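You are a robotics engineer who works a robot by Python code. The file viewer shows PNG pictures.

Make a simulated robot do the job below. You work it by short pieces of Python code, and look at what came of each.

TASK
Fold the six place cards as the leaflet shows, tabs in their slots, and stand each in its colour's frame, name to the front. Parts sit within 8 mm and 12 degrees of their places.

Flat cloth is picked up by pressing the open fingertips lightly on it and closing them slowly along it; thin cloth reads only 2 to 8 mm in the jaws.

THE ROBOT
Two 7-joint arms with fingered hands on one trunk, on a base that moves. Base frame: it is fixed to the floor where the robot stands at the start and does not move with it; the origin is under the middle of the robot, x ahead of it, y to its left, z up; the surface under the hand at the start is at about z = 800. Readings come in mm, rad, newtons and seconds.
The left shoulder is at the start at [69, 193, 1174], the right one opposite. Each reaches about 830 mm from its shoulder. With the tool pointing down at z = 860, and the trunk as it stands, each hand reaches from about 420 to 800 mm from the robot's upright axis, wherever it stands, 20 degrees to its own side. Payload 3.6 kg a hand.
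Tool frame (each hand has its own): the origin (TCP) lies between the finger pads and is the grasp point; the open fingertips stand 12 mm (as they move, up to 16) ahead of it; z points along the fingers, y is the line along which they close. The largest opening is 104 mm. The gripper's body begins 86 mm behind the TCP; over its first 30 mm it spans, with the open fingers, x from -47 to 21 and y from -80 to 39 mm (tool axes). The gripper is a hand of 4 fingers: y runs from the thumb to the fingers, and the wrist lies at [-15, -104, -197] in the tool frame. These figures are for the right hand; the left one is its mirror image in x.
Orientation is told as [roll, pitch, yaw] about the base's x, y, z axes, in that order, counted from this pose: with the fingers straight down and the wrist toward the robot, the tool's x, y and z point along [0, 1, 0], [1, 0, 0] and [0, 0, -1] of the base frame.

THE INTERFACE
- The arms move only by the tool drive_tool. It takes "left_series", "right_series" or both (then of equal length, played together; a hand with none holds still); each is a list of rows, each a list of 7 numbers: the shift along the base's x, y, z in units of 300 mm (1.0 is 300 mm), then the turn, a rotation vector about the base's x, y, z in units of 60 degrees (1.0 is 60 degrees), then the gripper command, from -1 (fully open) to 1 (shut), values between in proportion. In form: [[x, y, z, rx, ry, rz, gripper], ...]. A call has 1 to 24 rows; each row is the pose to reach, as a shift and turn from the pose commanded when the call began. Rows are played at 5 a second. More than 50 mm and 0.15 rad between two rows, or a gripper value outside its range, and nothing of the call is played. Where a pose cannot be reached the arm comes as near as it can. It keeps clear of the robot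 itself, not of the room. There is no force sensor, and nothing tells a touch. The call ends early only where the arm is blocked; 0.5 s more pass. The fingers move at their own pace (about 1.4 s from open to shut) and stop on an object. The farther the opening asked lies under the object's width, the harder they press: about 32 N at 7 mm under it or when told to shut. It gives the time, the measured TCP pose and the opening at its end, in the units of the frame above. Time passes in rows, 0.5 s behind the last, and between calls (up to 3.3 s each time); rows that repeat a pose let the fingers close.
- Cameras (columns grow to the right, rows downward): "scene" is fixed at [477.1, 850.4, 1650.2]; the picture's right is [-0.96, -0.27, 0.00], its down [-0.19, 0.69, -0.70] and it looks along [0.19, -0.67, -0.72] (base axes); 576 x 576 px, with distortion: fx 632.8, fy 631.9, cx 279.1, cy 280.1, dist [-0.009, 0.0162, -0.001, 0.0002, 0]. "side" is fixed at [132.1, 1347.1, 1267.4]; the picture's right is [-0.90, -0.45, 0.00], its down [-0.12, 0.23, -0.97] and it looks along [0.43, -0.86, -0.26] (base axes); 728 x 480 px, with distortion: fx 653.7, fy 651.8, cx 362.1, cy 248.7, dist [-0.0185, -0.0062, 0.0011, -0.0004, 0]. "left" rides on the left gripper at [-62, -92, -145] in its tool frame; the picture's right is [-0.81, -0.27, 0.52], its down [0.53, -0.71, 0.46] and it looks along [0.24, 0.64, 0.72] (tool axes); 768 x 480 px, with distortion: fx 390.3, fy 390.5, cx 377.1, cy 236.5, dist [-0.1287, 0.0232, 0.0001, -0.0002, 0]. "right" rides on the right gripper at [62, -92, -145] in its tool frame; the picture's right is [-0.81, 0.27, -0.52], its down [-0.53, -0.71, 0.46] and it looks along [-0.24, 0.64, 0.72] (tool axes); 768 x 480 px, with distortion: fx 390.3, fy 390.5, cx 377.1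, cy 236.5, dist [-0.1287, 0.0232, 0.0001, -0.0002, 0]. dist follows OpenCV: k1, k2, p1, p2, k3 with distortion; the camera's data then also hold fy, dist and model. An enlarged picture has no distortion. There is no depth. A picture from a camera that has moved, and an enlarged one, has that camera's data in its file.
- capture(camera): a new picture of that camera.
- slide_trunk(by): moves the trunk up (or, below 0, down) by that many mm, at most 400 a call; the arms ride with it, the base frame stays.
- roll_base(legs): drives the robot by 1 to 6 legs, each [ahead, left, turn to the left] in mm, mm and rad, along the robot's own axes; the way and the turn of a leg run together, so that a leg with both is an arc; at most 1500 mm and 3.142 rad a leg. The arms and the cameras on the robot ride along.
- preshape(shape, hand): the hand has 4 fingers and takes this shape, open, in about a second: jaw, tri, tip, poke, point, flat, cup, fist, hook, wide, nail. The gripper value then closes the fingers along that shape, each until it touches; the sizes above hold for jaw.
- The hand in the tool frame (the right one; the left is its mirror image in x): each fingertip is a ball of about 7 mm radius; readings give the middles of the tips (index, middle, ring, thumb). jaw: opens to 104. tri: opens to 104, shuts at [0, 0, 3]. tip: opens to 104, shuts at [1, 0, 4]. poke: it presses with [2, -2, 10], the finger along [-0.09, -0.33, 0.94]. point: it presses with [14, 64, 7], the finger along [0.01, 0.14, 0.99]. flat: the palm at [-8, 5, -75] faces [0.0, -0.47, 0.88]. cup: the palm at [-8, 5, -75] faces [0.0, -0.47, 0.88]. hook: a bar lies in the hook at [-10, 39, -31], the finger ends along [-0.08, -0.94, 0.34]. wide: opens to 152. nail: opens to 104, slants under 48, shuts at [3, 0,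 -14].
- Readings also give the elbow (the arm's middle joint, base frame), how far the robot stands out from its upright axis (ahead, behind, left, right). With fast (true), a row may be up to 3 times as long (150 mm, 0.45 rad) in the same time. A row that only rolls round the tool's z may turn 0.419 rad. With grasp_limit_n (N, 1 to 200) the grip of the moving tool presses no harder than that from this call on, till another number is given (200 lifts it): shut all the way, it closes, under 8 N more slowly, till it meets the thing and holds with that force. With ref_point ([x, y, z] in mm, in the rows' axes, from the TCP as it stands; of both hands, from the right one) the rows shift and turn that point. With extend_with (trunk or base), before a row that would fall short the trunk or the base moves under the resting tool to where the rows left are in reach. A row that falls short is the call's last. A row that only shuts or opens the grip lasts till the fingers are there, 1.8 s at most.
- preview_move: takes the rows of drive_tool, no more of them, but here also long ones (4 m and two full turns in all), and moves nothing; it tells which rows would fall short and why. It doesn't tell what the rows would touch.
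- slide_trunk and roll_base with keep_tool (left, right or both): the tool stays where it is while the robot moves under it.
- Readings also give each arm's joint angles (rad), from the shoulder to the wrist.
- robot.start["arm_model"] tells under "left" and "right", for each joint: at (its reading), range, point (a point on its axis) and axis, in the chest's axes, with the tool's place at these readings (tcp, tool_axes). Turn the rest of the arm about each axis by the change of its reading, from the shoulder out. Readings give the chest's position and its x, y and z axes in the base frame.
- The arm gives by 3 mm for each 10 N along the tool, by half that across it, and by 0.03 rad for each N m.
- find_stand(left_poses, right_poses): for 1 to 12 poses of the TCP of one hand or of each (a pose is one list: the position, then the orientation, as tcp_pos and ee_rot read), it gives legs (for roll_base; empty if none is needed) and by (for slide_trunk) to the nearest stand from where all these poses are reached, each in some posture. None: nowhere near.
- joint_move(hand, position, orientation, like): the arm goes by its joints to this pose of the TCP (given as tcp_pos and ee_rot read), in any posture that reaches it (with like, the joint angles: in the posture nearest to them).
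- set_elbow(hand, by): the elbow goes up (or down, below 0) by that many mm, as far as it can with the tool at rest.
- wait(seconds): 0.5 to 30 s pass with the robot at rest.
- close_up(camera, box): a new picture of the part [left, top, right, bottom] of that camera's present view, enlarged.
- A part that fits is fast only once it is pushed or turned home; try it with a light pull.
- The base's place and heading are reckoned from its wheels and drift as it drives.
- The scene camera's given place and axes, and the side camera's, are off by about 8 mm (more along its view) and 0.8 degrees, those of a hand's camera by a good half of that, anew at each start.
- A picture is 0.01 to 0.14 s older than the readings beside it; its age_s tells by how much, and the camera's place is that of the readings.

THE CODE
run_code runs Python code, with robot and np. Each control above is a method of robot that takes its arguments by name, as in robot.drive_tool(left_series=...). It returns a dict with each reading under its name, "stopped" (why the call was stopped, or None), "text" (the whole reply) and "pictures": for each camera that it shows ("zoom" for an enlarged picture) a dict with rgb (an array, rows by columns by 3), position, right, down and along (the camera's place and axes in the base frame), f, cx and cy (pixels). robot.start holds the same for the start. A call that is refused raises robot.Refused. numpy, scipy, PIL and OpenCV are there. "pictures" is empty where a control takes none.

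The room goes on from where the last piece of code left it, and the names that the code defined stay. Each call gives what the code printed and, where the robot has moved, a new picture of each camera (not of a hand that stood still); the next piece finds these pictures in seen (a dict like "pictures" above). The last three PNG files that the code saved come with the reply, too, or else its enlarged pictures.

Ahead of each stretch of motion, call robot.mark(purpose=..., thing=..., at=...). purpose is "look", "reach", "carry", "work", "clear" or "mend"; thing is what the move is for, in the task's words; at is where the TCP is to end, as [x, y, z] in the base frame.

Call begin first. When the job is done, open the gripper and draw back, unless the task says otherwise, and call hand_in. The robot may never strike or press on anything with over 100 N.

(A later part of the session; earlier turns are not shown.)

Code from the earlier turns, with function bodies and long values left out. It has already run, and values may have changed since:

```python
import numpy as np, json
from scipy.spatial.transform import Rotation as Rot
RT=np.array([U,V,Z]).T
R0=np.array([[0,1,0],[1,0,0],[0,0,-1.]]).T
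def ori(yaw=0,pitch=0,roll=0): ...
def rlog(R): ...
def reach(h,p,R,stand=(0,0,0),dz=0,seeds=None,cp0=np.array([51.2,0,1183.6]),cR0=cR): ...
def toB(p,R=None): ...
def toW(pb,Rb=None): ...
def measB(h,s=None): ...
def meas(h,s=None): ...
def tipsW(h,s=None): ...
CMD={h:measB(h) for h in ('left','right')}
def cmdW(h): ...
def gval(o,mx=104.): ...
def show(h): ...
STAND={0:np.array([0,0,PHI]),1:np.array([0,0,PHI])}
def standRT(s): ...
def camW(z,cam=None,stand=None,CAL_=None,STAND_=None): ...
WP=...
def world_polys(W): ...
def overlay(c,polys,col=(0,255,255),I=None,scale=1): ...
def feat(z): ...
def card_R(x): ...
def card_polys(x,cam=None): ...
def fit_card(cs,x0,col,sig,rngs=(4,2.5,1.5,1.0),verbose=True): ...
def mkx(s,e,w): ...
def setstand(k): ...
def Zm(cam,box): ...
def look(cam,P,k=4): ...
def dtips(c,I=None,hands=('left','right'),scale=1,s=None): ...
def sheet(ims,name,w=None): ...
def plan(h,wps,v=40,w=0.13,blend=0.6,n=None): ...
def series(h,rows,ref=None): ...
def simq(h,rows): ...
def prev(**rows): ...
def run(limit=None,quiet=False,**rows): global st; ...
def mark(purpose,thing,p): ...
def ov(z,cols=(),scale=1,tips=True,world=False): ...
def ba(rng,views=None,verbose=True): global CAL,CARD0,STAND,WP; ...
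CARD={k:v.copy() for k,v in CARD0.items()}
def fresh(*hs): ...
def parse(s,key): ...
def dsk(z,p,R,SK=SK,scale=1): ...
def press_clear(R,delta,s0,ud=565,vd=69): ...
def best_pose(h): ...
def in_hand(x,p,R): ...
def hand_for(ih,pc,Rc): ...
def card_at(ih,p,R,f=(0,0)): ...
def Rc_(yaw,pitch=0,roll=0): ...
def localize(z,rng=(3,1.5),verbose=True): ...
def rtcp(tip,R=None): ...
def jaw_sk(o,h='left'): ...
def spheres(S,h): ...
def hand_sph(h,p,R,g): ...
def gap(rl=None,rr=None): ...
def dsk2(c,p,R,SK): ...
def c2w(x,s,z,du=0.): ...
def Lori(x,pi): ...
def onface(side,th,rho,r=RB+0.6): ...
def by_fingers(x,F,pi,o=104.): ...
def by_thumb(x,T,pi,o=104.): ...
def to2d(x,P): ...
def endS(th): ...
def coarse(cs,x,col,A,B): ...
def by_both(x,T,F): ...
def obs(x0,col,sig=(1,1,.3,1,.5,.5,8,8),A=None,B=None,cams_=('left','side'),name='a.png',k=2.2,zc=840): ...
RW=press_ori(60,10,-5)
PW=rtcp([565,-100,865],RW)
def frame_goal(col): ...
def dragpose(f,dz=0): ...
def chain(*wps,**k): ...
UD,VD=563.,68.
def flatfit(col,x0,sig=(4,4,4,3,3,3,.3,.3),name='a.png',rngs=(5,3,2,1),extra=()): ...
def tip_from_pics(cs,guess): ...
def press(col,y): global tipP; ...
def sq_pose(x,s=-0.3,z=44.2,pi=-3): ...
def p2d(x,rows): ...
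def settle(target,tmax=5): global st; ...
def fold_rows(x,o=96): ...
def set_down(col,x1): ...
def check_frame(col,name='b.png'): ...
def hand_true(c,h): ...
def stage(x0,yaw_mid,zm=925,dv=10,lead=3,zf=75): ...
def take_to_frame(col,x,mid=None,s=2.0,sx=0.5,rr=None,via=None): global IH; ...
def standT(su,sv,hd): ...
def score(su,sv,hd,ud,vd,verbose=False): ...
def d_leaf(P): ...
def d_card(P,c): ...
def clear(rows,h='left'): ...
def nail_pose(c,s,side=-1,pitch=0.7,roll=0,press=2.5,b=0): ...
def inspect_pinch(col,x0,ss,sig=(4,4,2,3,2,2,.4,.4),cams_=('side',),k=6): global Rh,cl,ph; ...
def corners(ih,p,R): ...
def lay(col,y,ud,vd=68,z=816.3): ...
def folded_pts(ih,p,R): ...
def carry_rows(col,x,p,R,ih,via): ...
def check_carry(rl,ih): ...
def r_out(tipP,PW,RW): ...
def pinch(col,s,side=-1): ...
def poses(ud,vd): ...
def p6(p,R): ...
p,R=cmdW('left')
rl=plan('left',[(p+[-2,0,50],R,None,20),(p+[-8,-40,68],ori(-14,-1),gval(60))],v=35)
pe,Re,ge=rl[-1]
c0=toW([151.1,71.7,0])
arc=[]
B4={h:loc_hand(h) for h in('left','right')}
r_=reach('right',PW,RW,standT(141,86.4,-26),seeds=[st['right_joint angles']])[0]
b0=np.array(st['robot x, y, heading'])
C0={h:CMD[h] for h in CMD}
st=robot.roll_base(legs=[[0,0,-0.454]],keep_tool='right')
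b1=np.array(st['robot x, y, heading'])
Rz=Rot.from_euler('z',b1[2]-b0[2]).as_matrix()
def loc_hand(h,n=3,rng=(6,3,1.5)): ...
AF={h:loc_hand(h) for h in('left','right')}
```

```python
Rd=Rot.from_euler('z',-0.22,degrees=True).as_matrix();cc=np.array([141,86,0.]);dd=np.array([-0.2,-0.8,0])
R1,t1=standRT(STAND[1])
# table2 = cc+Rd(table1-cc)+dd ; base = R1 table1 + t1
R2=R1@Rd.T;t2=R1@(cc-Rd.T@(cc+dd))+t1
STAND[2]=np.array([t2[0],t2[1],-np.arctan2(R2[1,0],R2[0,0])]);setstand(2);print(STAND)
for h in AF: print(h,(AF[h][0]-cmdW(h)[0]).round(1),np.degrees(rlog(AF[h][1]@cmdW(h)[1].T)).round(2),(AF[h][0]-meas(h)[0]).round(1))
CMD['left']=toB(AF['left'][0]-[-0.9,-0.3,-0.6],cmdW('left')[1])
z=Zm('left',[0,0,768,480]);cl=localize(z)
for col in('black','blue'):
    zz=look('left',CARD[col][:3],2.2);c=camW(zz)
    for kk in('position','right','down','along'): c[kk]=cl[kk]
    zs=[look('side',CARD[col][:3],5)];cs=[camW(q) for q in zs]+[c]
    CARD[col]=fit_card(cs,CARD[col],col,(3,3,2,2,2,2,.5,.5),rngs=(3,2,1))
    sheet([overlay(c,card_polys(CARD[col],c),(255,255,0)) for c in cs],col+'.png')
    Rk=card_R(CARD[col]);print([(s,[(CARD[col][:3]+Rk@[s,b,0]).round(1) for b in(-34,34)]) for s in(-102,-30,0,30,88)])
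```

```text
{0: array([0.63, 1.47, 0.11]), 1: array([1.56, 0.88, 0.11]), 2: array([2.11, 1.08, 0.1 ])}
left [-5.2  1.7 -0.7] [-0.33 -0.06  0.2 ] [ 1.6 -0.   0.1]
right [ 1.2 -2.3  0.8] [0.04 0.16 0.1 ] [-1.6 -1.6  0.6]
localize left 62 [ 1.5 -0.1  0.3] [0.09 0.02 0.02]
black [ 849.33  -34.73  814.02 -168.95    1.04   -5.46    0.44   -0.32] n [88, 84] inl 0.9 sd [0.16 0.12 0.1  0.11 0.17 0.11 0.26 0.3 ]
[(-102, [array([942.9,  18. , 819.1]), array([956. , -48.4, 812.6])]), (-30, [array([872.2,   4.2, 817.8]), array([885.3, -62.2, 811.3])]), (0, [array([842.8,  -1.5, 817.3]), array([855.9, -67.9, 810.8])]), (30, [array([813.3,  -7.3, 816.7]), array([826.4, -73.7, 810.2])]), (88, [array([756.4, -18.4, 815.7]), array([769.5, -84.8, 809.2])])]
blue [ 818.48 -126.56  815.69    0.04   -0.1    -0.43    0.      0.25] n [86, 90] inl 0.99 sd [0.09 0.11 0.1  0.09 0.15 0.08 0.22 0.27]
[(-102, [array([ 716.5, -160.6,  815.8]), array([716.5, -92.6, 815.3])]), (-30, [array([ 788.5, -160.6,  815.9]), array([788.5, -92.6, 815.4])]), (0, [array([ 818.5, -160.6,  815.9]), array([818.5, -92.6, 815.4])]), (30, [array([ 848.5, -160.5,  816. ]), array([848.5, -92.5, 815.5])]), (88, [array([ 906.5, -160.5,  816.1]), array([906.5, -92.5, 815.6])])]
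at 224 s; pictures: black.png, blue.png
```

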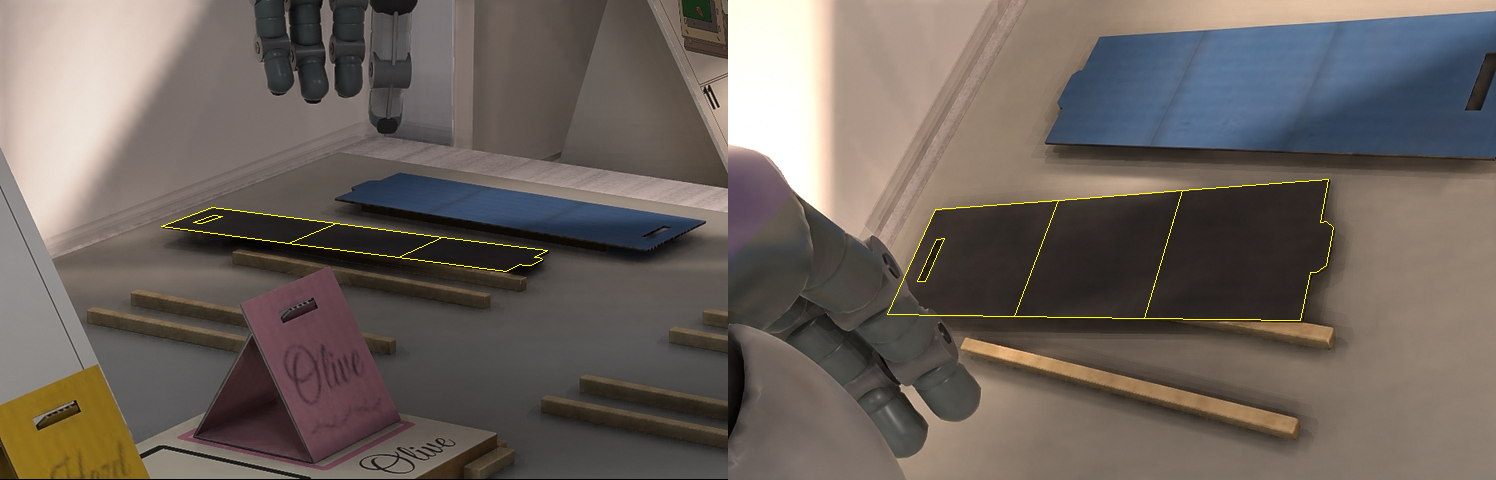

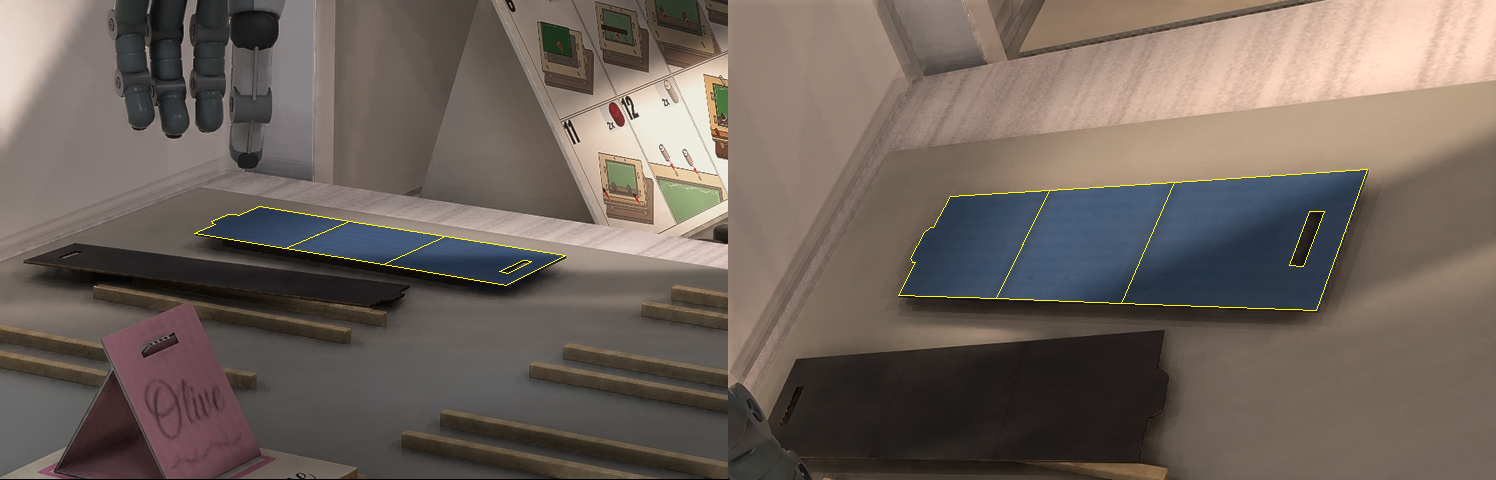

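```python
pk,Rk_=nail_pose(CARD['black'],12,1,-4.8,1.0,1.3)
rl=plan('left',[(pk+[-10,22,45],ori(-72,-4,1),gval(58)),(pk+[0,1,20],Rk_,None,22),(pk+[0,0,7],Rk_,None,10)],v=35)
print(pk,len(rl),np.min(clear(rl),0),min(gap(rl)),simq('left',rl+[(pk,Rk_,0)]))
pv=robot.preview_move(left_series=series('left',rl+[(pk,Rk_,gval(58))]))['text'];print(pv)
assert 'every row is in reach' in pv
mark('reach','black place card',pk)
run(left=rl);fresh();print(st['left_fingertips'])
y=inspect_pinch('black',CARD['black'],(18,1))
```

```text
[837.54 -38.17 825.75] 9 [154 105] 212 sim left: err 0.0 margin (np.float64(0.58), 4) q [ 1.74  0.42 -1.34  0.61  1.75 -1.   -0.91] elbow [ 588.  195. 1088.]
every row is in reach
left fingertips at the last pose, as now bent (base frame): [[826.0, -160.0, 817.0], [843.0, -158.0, 818.0], [859.0, -157.0, 822.0], [825.0, -85.0, 825.0]]
left tcp [834.9 -39.2 831.2] dev [-2.7 -1.1 -1.6] [-0.04  0.25  0.09] open 58.4 q [1.742, 0.445, -1.335, 0.658, 1.74, -1.0, -0.88]
[[-5.5, 35.8, 4.5], [11.3, 37.5, 4.0], [27.2, 37.4, -0.3], [-0.2, -37.0, 3.1]]
localize left 29 [2.9 0.4 0.6] [-0.   -0.02 -0.06]
black [ 849.5   -34.62  814.39 -168.98    0.66   -5.62    0.43   -0.28] n [73] inl 0.93 sd [0.17 0.22 0.46 0.13 0.36 0.35 0.36 0.36]
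true-cmd [-0.2 -1.  -1. ] [-0.3   0.23 -0.08]
18 [array([ -5.4, -34.8,  17. ]), array([-5.3, 33.2, 18.2])]
1 [array([ 11.6, -34.8,  17. ]), array([11.7, 33.2, 18.2])]
at 226 s; pictures: scene, left, side, a.png
```

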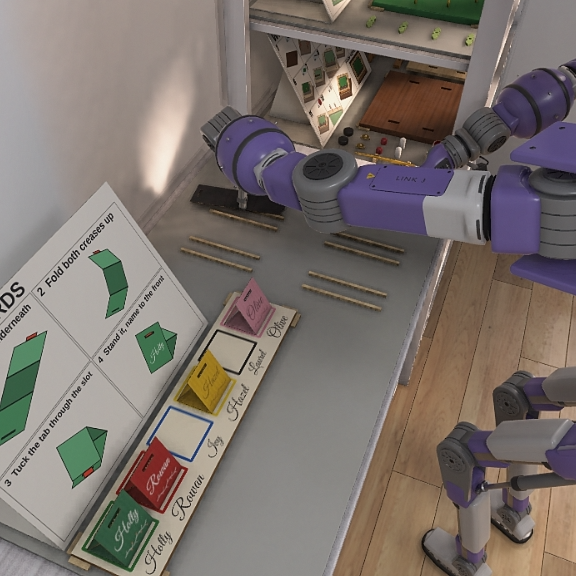

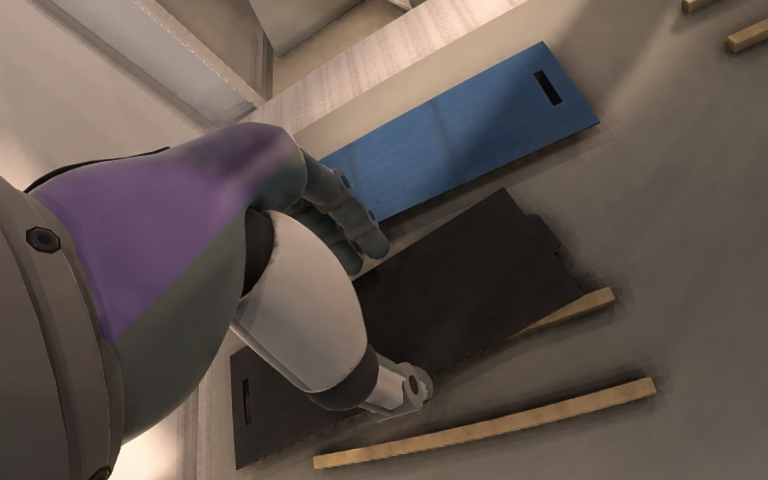

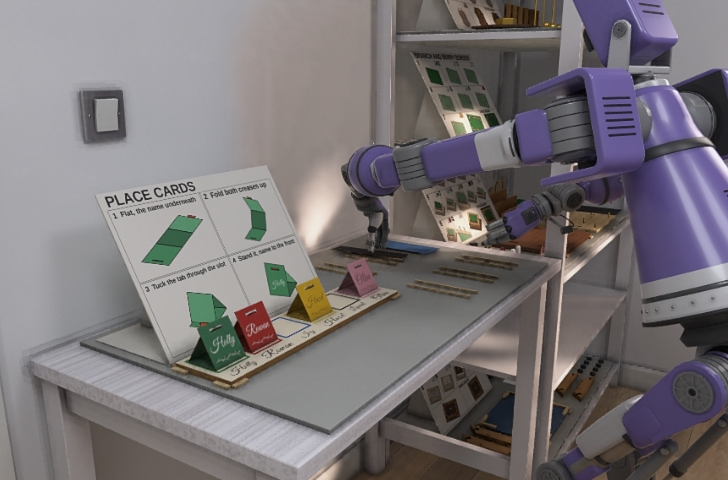

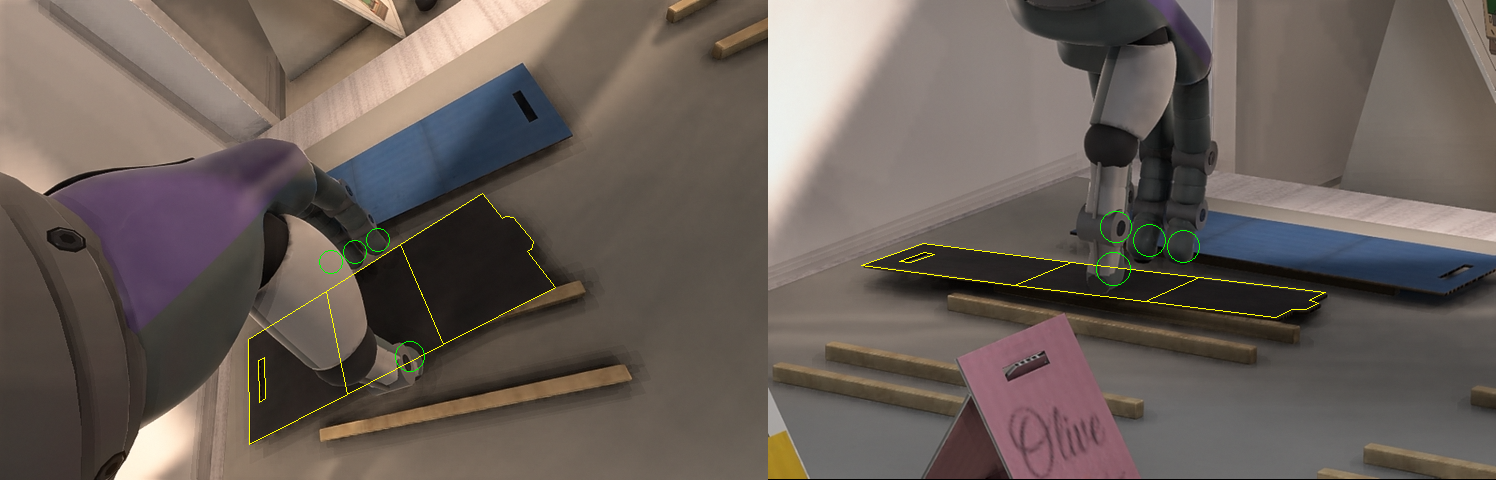

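```python
pk=pk+[0,0,1.0]
run(left=[(pk+[0,0,3.2],Rk_,gval(58)),(pk+[0,0,1.2],Rk_,gval(58)),(pk,Rk_,gval(58))],quiet=True)
run(left=[(pk,Rk_,gval(38))],limit=5);print(st['left_fingertips']);fresh()
y=inspect_pinch('black',y,(18,1),sig=(4,4,3,3,3,3,2,2))
sheet([look('left',pk+Rk_@[0,34,13],5),look('left',pk+Rk_@[0,-34,13],5)],'b.png')
```

```text
left tcp [834.5 -39.3 827.3] dev [-3.1 -1.1  0.5] [-0.01  0.14  0.19] open 51.0 q [1.735, 0.44, -1.333, 0.651, 1.737, -0.993, -0.883]
[[-6.1, 32.5, 4.4], [10.9, 35.2, 4.4], [26.7, 30.0, 0.1], [0.2, -31.6, 3.4]]
localize left 29 [2.9 0.1 1.9] [ 0.09  0.05 -0.01]
black [ 849.53  -34.56  814.83 -168.61    0.62   -5.14    0.23    0.46] n [74] inl 0.91 sd [0.2  0.25 0.68 0.19 0.82 0.37 1.35 1.27]
true-cmd [-0.9 -1.4  0.6] [-0.29  0.14  0.05]
18 [array([ -4.8, -35.4,  12.4]), array([-4.4, 32.6, 13.1])]
1 [array([ 12.2, -35.5,  12.5]), array([12.6, 32.5, 13.2])]
at 228 s; pictures: scene, left, side, a.png, b.png
```

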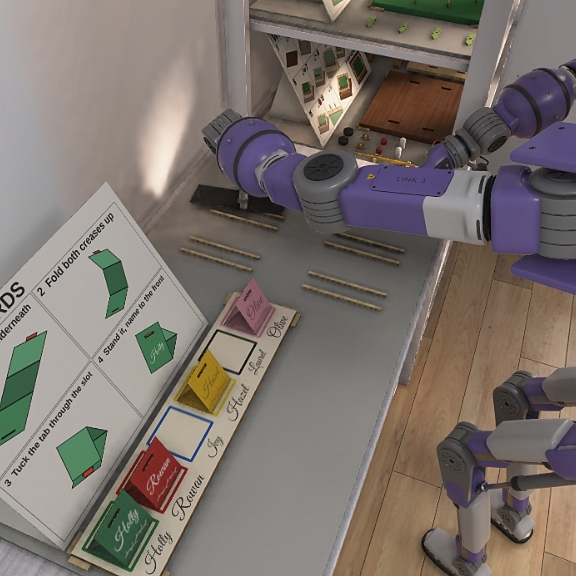

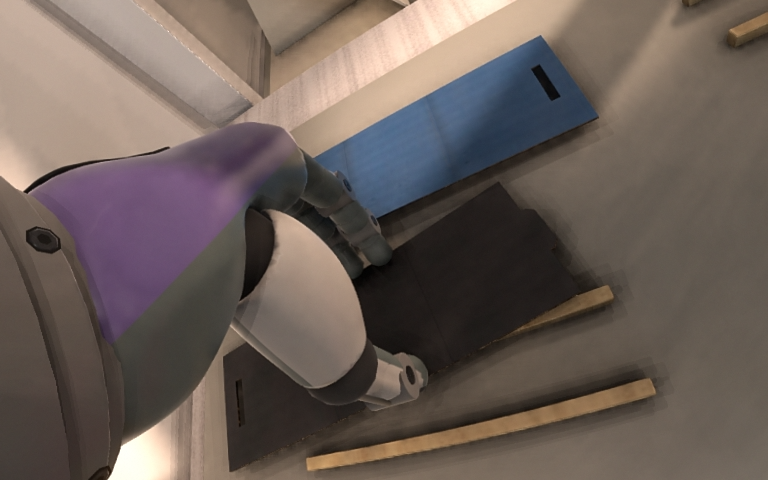

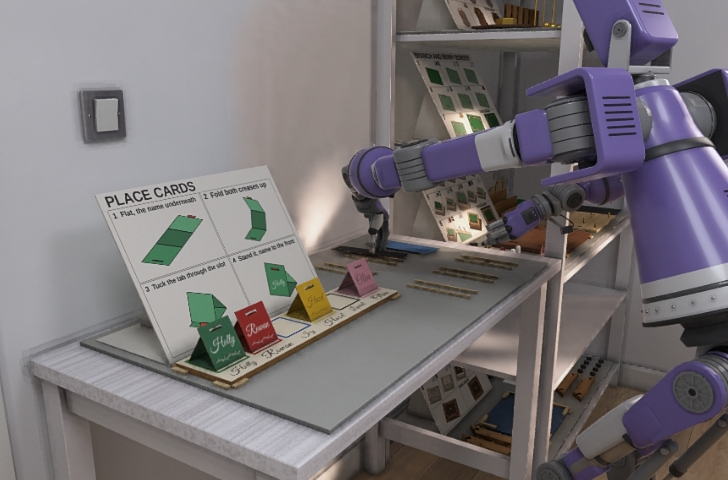

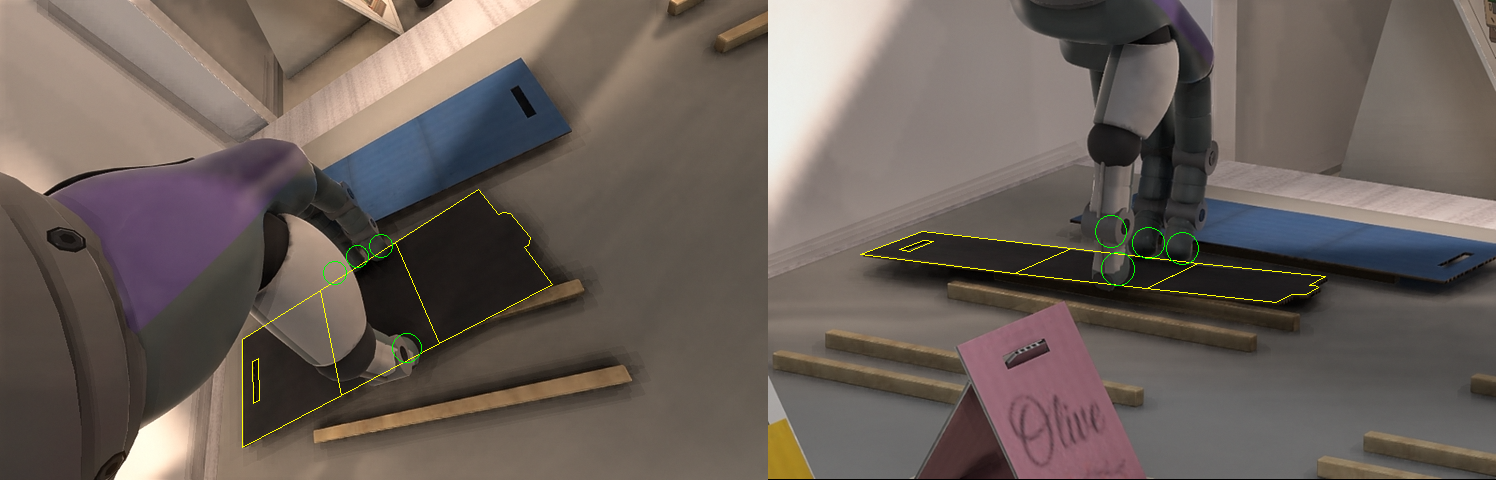

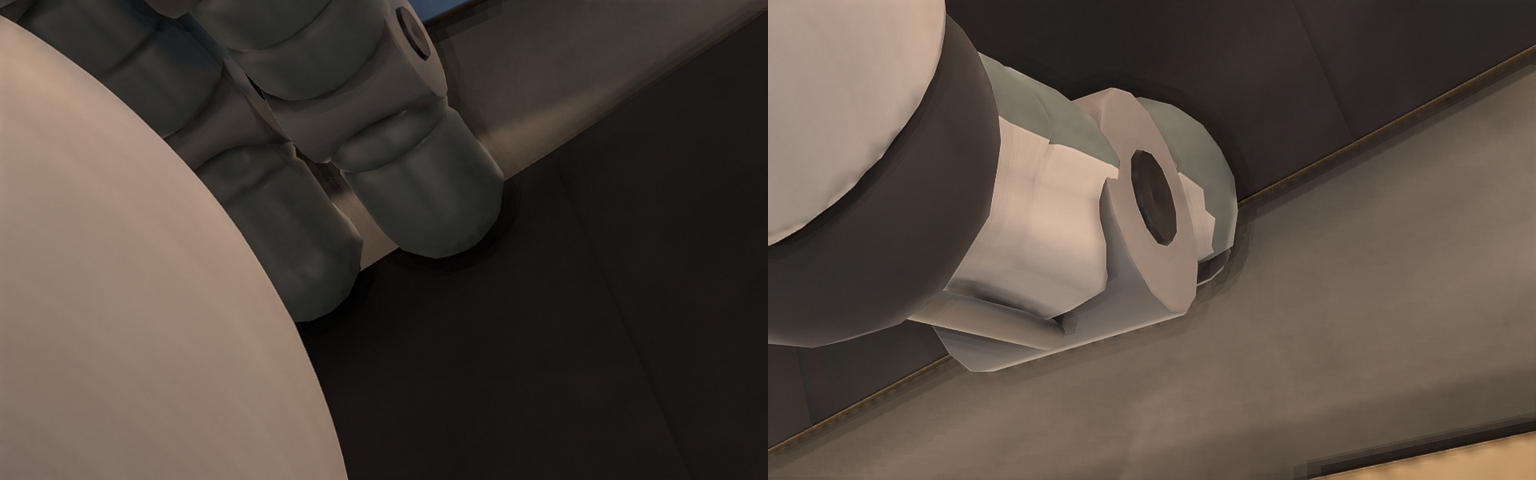

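```python
IH=in_hand(y,*cmdW('left'));R1=ori(y[3]+90,0,0.5)
mark('carry','black place card',[UD,56,829])
run(left=plan('left',[(pk+[0,0,6],Rk_,None,3),(pk+[-8,4,22],R1,None,10)]))
fresh();print(st['left_fingertips'])
y=inspect_pinch('black',card_at(IH,*cmdW('left'),f=(0,0)),(18,1),sig=(4,4,6,3,5,3,2,2))
IH=in_hand(y,*cmdW('left'))
pl,Rl=hand_for(IH,[UD+2.5,68,815.6],Rc_(-90));print(pl,Rot.from_matrix(Rl@R0.T).as_euler('ZYX',degrees=True))
rows=plan('left',[([700,25,854],ori(-45,0),None),(pl+[10,0,20],Rl,None),(pl+[0,0,8],Rl,None,10)],v=28,w=0.115)
print(len(rows),gap(rows),np.min(clear(rows),0))
C=np.array([corners(IH,*r[:2]) for r in rows]);print(C[...,0].max(),C[...,2].min(),min(d_card(c,CARD['pink']).min() for c in C))
P,rad=hand_sph('right',PW,RW,1);print(min((np.linalg.norm(c[:,None]-P[None],axis=2)-rad).min() for c in C))
prev(left=rows)
```

```text
left tcp [826.4 -35.  847.1] dev [-3.1 -0.8 -1.7] [-0.04 -0.08  0.31] open 49.9 q [1.733, 0.576, -1.349, 0.881, 1.78, -0.929, -0.799]
[[-6.1, 32.5, 4.4], [10.9, 35.2, 4.4], [26.7, 30.0, 0.1], [0.2, -31.6, 3.4]]
localize left 43 [ 2.2 -1.   0.3] [0.19 0.01 0.16]
black [ 841.85  -32.48  834.59 -168.04    0.5     0.13    1.33    0.55] n [75] inl 0.88 sd [0.14 0.27 0.65 0.16 0.84 0.36 1.39 1.2 ]
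true-cmd [-0.9 -1.8 -0.2] [-0.25 -0.08  0.06]
18 [array([ -4.8, -34.7,  14. ]), array([-4.2, 33.3, 14.2])]
1 [array([ 12.2, -34.9,  14. ]), array([12.8, 33.1, 14.2])]
[564.63  55.73 829.88] [-0.57  0.13 -0.  ]
16 [209, 190, 170, 152, 138, 127, 114, 100, 88, 78, 70, 64, 61, 58, 56, 56] [164 141]
943.7214192358282 823.6 68.0898105819852
60.84577581726235
sim left: err 0.0 margin (np.float64(0.11), 4) q [ 1.49  0.88 -1.56  2.41  0.42 -1.8   1.91] elbow [ 554.  345. 1055.]
16 rows: every row is in reach | left fingertips at the last pose, as now bent (base frame): [[598.0, -11.0, 833.0], [603.0, 6.0, 832.0], [599.0, 22.0, 836.0], [535.0, 2.0, 834.0]]
at 229 s; pictures: scene, left, side, a.png
```

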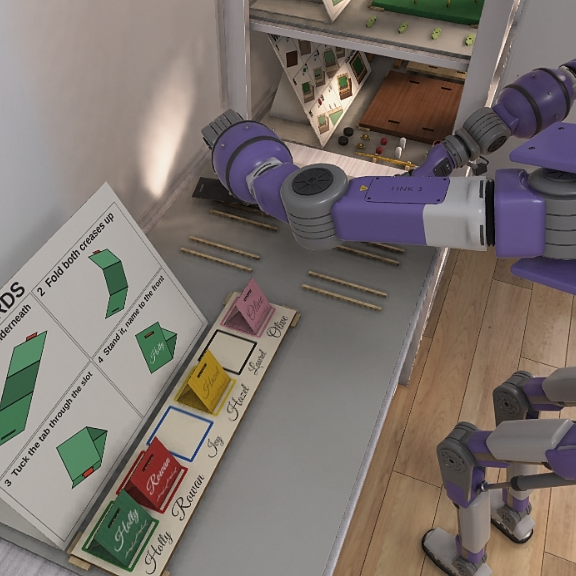

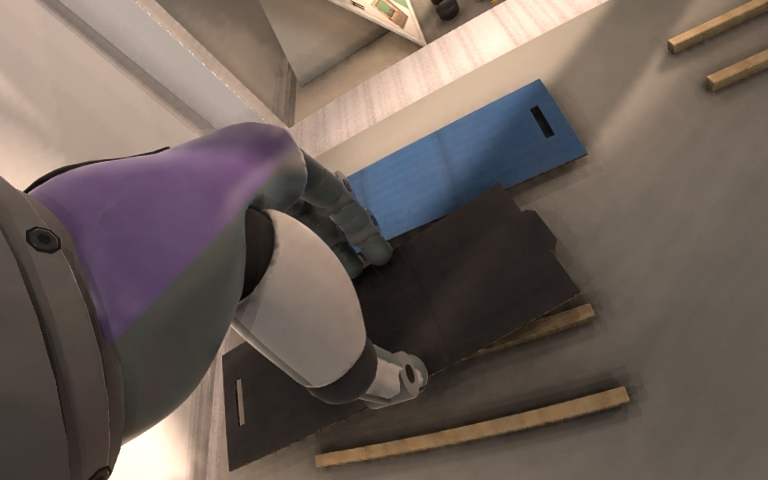

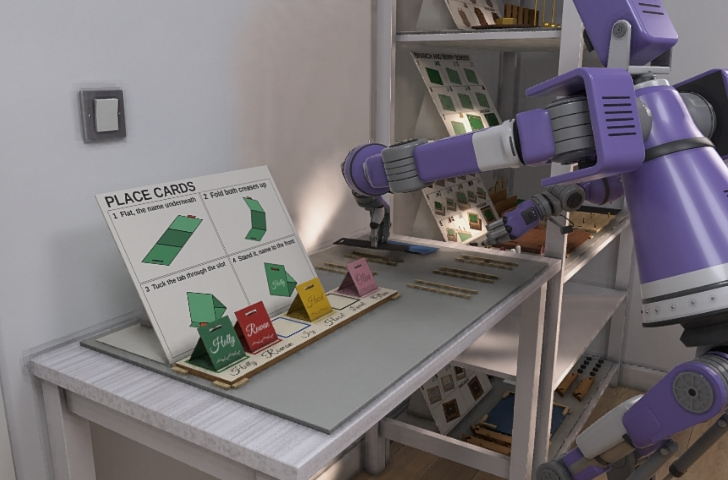

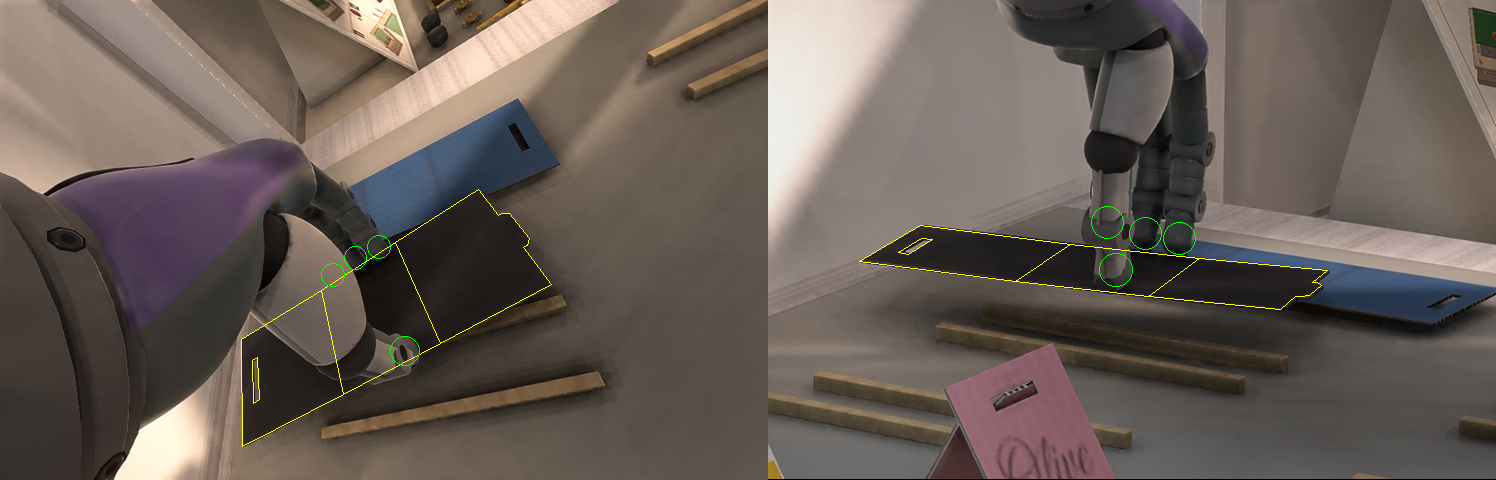

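```python
mark('carry','black place card',pl)
run(left=rows);fresh();print(st['left_fingertips'],st['left_elbow'])
y=flatfit('black',card_at(IH,*cmdW('left'),f=(0.5,0.5)),sig=(4,4,4,3,3,3,1,1),extra=('left',))
```

```text
left tcp [562.3  57.2 835.2] dev [-2.3  1.5 -2.7] [-0.12 -0.18  0.24] open 49.8 q [1.445, 0.881, -1.524, 2.412, 0.391, -1.808, 1.895]
[[-6.1, 32.5, 4.4], [10.9, 35.2, 4.4], [26.7, 30.0, 0.1], [-0.3, -31.2, 2.9]] [582.4, 291.6, 1051.0]
localize left 101 [ 2.6 -0.8  0.7] [-0.14  0.12  0.18]
black [564.09  69.51 824.07 -90.66   0.17  -0.82  -0.11   0.92] n [86, 18, 72] inl 0.78 sd [0.16 0.16 0.19 0.13 0.28 0.15 0.43 0.57]
at 233 s; pictures: scene, left, side, a.png
```

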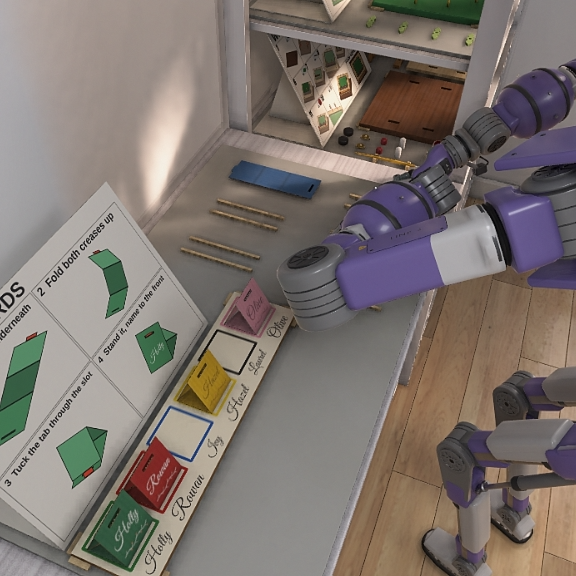

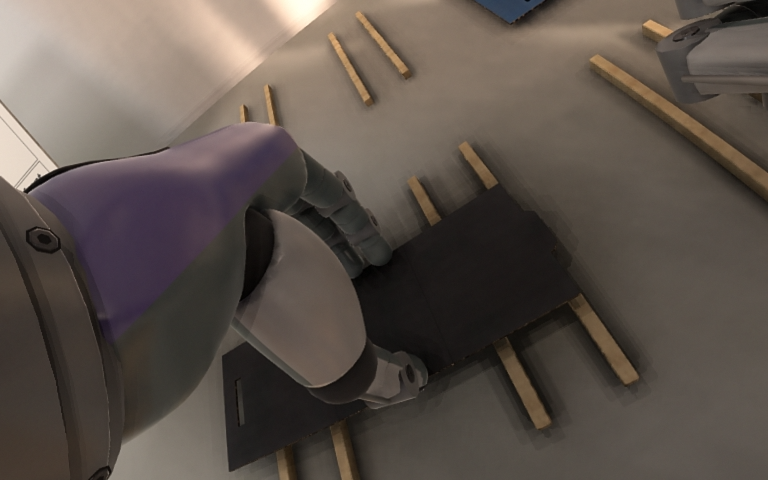

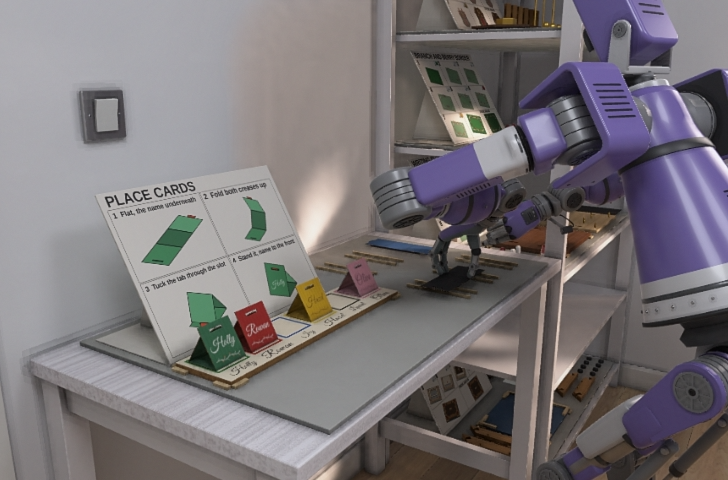

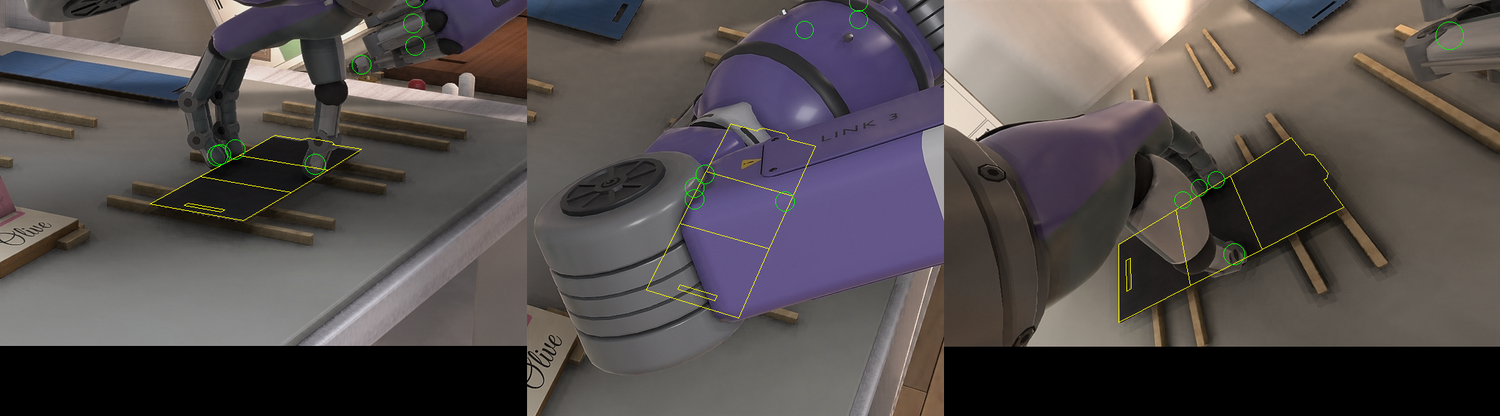

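```python
def flatfit(col,x0,sig=(4,4,4,3,3,3,.3,.3),name='a.png',rngs=(5,3,2,1),extra=(),fixed=('side',)):
    cs=[camW(look(c,x0[:3],{'side':4.5,'scene':3.5}[c])) for c in fixed]
    for h in extra:
        z=look(h,x0[:3],1.0);cs.append(localize(z))
    xx=fit_card(cs,x0,col,sig,rngs=rngs)
    sheet([dtips(c,overlay(c,card_polys(xx,c),(255,255,0))) for c in cs],name,1500);return xx
y=flatfit('black',y,sig=(4,4,4,3,3,3,1,1),extra=('left',),rngs=(3,2,1))
assert abs(y[0]-564)<2 and abs(y[1]-69.3)<2
y=lay('black',y,UD+0.3,68.2,816.3)
for ym,zm,dv,le,zf in((-60,915,0,6,77),(-70,920,10,6,77),(-70,920,10,8,77)):
    rl,rr=stage(y,ym,zm,dv,le,zf);print(len(rl),len(rr),gap(rl,rr),min(c[1] for c in clear(rl)))
print(simq('left',rl),simq('right',rr))
```

```text
localize left 101 [ 2.6 -0.9  0.8] [-0.16  0.1   0.19]
black [564.54  69.23 823.71 -90.29   0.52  -0.73  -0.03   0.57] n [86, 73] inl 0.82 sd [0.17 0.18 0.21 0.13 0.3  0.15 0.4  0.58]
left tcp [561.1  54.1 832.3] dev [-2.4 -0.6 -0.2] [ 0.   -0.01  0.58] open 71.1 q [1.435, 0.864, -1.525, 2.4, 0.38, -1.817, 1.904]
[[-5.6, 42.0, 4.3], [10.9, 42.2, 4.4], [28.2, 41.8, 0.0], [0.3, -41.7, 2.7]]
localize left 110 [ 2.4 -0.3  0.9] [-0.06  0.31  0.15]
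black [562.53  66.61 816.04 -89.68   0.46   0.07  -0.94   1.15] n [88, 72] inl 0.9 sd [0.14 0.15 0.2  0.1  0.34 0.16 0.5  0.58]
16 17 [55, 67, 81, 96, 104, 101, 95, 85, 77, 73, 67, 60, 58, 53, 61, 65, 66] 146
17 17 [55, 66, 80, 94, 106, 104, 99, 89, 81, 77, 74, 66, 64, 56, 56, 64, 66] 146
17 19 [55, 66, 80, 94, 106, 104, 101, 98, 93, 84, 75, 69, 59, 53, 57, 58, 63, 65, 66] 146
sim left: err 0.0 margin (np.float64(0.01), 4) q [ 1.92  0.81 -1.52  2.07  1.44 -1.4   0.15] elbow [ 589.  310. 1142.] sim right: err 0.0 margin (np.float64(0.3), 4) q [ 1.08  0.49 -1.45  2.05  0.26 -0.43 -0.98] elbow [ 213. -298.  936.]
at 235 s; pictures: scene, left, side, a.png
```

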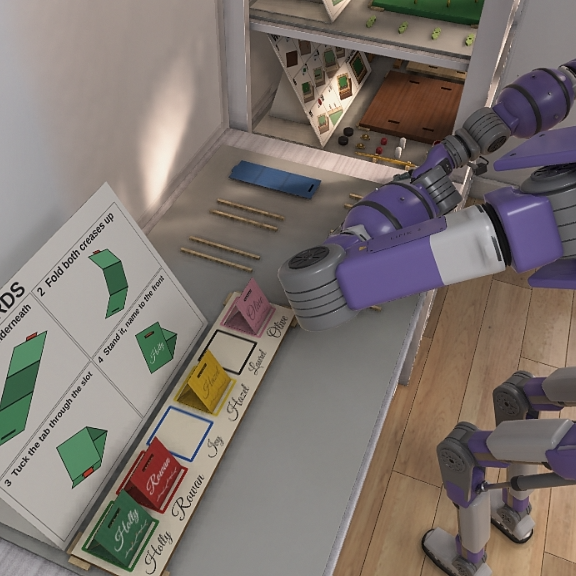

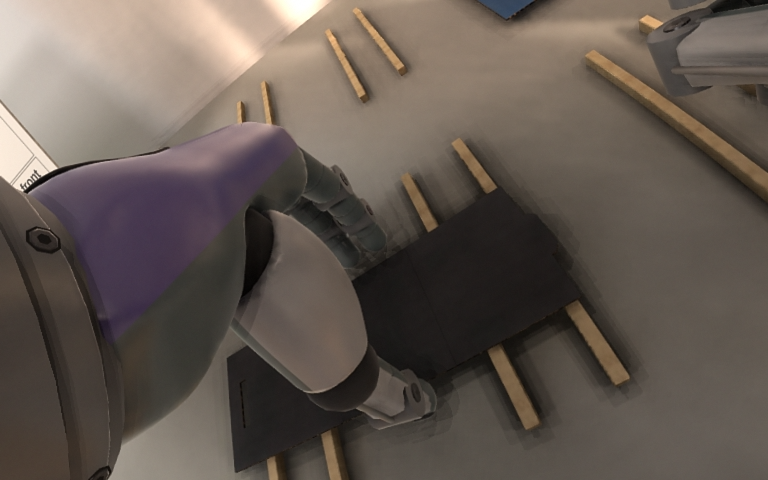

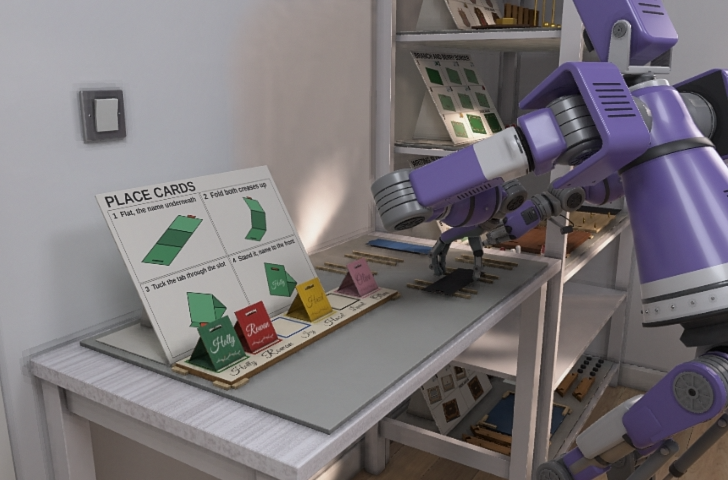

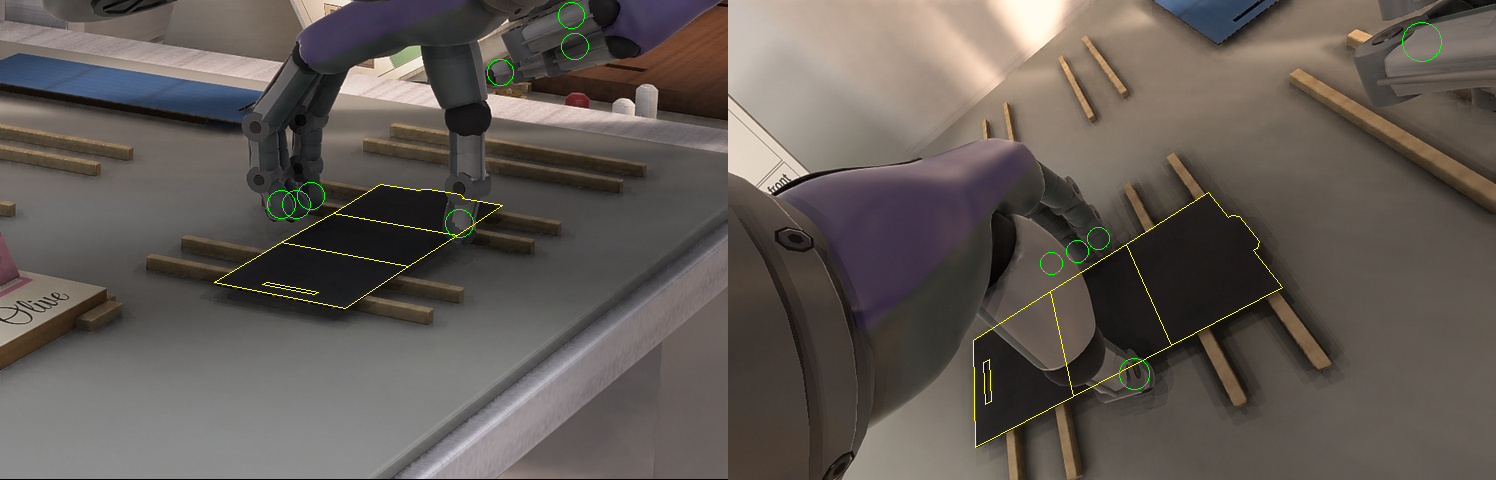

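```python
p,R=cmdW('left');_,rr=stage(y,-70,920,10,4,77)
rl=plan('left',[(p+[3,-3,13],ori(-3,-1),None,12),(p+[18,-14,40],ori(-28,-4),None),([y[0]+12,y[1]-32,905],ori(-62,-14),gval(88)),(*by_fingers(y,(100,77),-27)[:2],-1)],v=35,w=0.13)
print(len(rl),len(rr),gap(rl,rr),simq('left',rl),simq('right',rr))
print([round(min((r[0]+r[1]@[x_,y_*(7+26*(1-r[2])),13])[2] for x_,y_ in((0,-1),(10,1))),1) for r in rl])
prev(left=rl,right=rr)
```

```text
16 15 [54, 60, 70, 81, 90, 83, 78, 78, 69, 55, 43, 42, 49, 58, 64, 66] sim left: err 0.0 margin (np.float64(0.1), 4) q [ 1.91  0.81 -1.52  2.07  1.44 -1.4   0.15] elbow [ 589.  310. 1141.] sim right: err 0.0 margin (np.float64(0.3), 4) q [ 1.09  0.49 -1.46  2.05  0.25 -0.43 -0.97] elbow [ 214. -299.  936.]
[np.float64(821.6), np.float64(829.8), np.float64(837.7), np.float64(844.6), np.float64(851.6), np.float64(857.9), np.float64(862.9), np.float64(867.7), np.float64(872.3), np.float64(876.8), np.float64(879.6), np.float64(879.6), np.float64(879.1), np.float64(878.4), np.float64(877.8), np.float64(877.6)]
sim left: err 0.0 margin (np.float64(0.1), 4) q [ 1.91  0.81 -1.52  2.07  1.44 -1.4   0.15] elbow [ 589.  310. 1141.]
sim right: err 0.0 margin (np.float64(0.3), 4) q [ 1.09  0.49 -1.46  2.05  0.25 -0.43 -0.97] elbow [ 214. -299.  936.]
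16 rows: every row is in reach | left fingertips at the last pose, as now bent (base frame): [[550.0, -74.0, 892.0], [567.0, -76.0, 892.0], [584.0, -79.0, 896.0], [563.0, -1.0, 931.0]] | right fingertips at the last pose, as now bent (base frame): [[545.0, 11.0, 830.0], [503.0, 8.0, 859.0], [502.0, 5.0, 877.0], [503.0, 6.0, 842.0]]
at 235 s; pictures: scene, side
```

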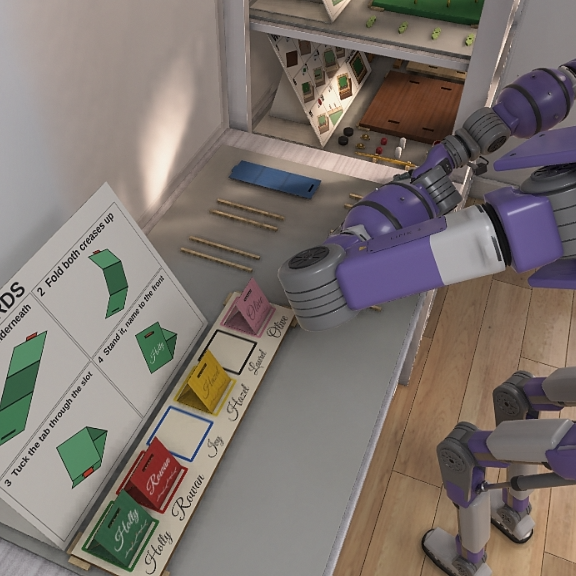

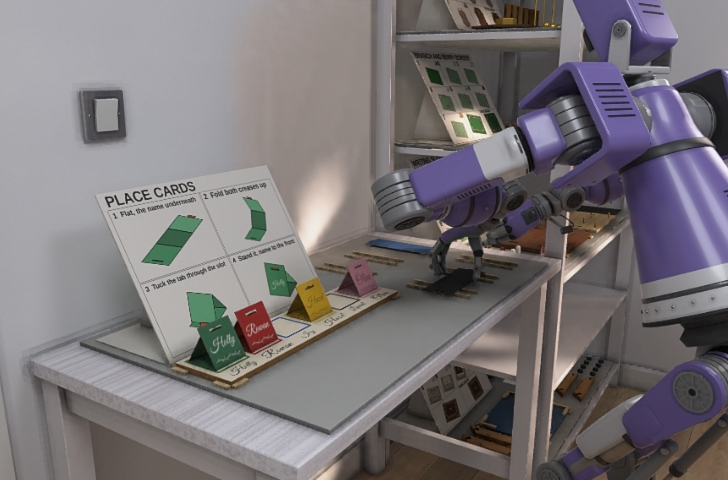

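```python
mark('reach','black place card (middle panel and tab end)',rl[-1][0])
run(left=rl,right=rr);fresh()
y0=y.copy();y=flatfit('black',y,sig=(4,4,1,3,1,1,1,1),extra=('left',));print(tipsW('right')[0])
for h in('left','right'):
    a_=loc_hand(h,2,(3,1.5));print(h,(a_[0]-cmdW(h)[0]).round(1),np.degrees(rlog(a_[1]@cmdW(h)[1].T)).round(2))
z=look('left',tipsW('right')[0],4);c=camW(z)
for kk in('position','right','down','along'): c[kk]=c_left[kk]
sheet([dtips(c,overlay(c,card_polys(y,c),(255,255,0))),ov(look('side',tipsW('right')[0],6),[y])],'b.png')
```

```text
left tcp [558.9  17.  915.5] dev [-2.4 -0.3 -0.4] [-0.13  0.15  0.16] open 101.0 q [1.881, 0.81, -1.475, 2.084, 1.422, -1.429, 0.162]
right tcp [536.3  66.4 832.1] dev [ 1.  -1.5 -1.7] [ 0.17  0.   -0.05] open 0.1 q [1.107, 0.494, -1.473, 2.049, 0.229, -0.422, -0.937]
localize left 68 [ 0.7  0.4 -0.1] [-0.06 -0.29  0.1 ]
black [562.98  66.8  815.63 -89.52   0.41   0.14  -0.48   1.38] n [82, 81] inl 0.82 sd [0.13 0.13 0.17 0.1  0.27 0.17 0.4  0.49]
[538.45  65.88 826.67]
localize left 67 [ 0.8  0.3 -0.2] [-0.05 -0.27  0.11]
left [-1.8 -1.2 -1.3] [-0.28 -0.21  0.09]
localize right 97 [ 0.9 -0.5  1. ] [-0.02 -0.01 -0.01]
right [ 2.  -1.5 -1.4] [ 0.2  -0.07  0.03]
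at 238 s; pictures: scene, right, left, side, a.png, b.png
```

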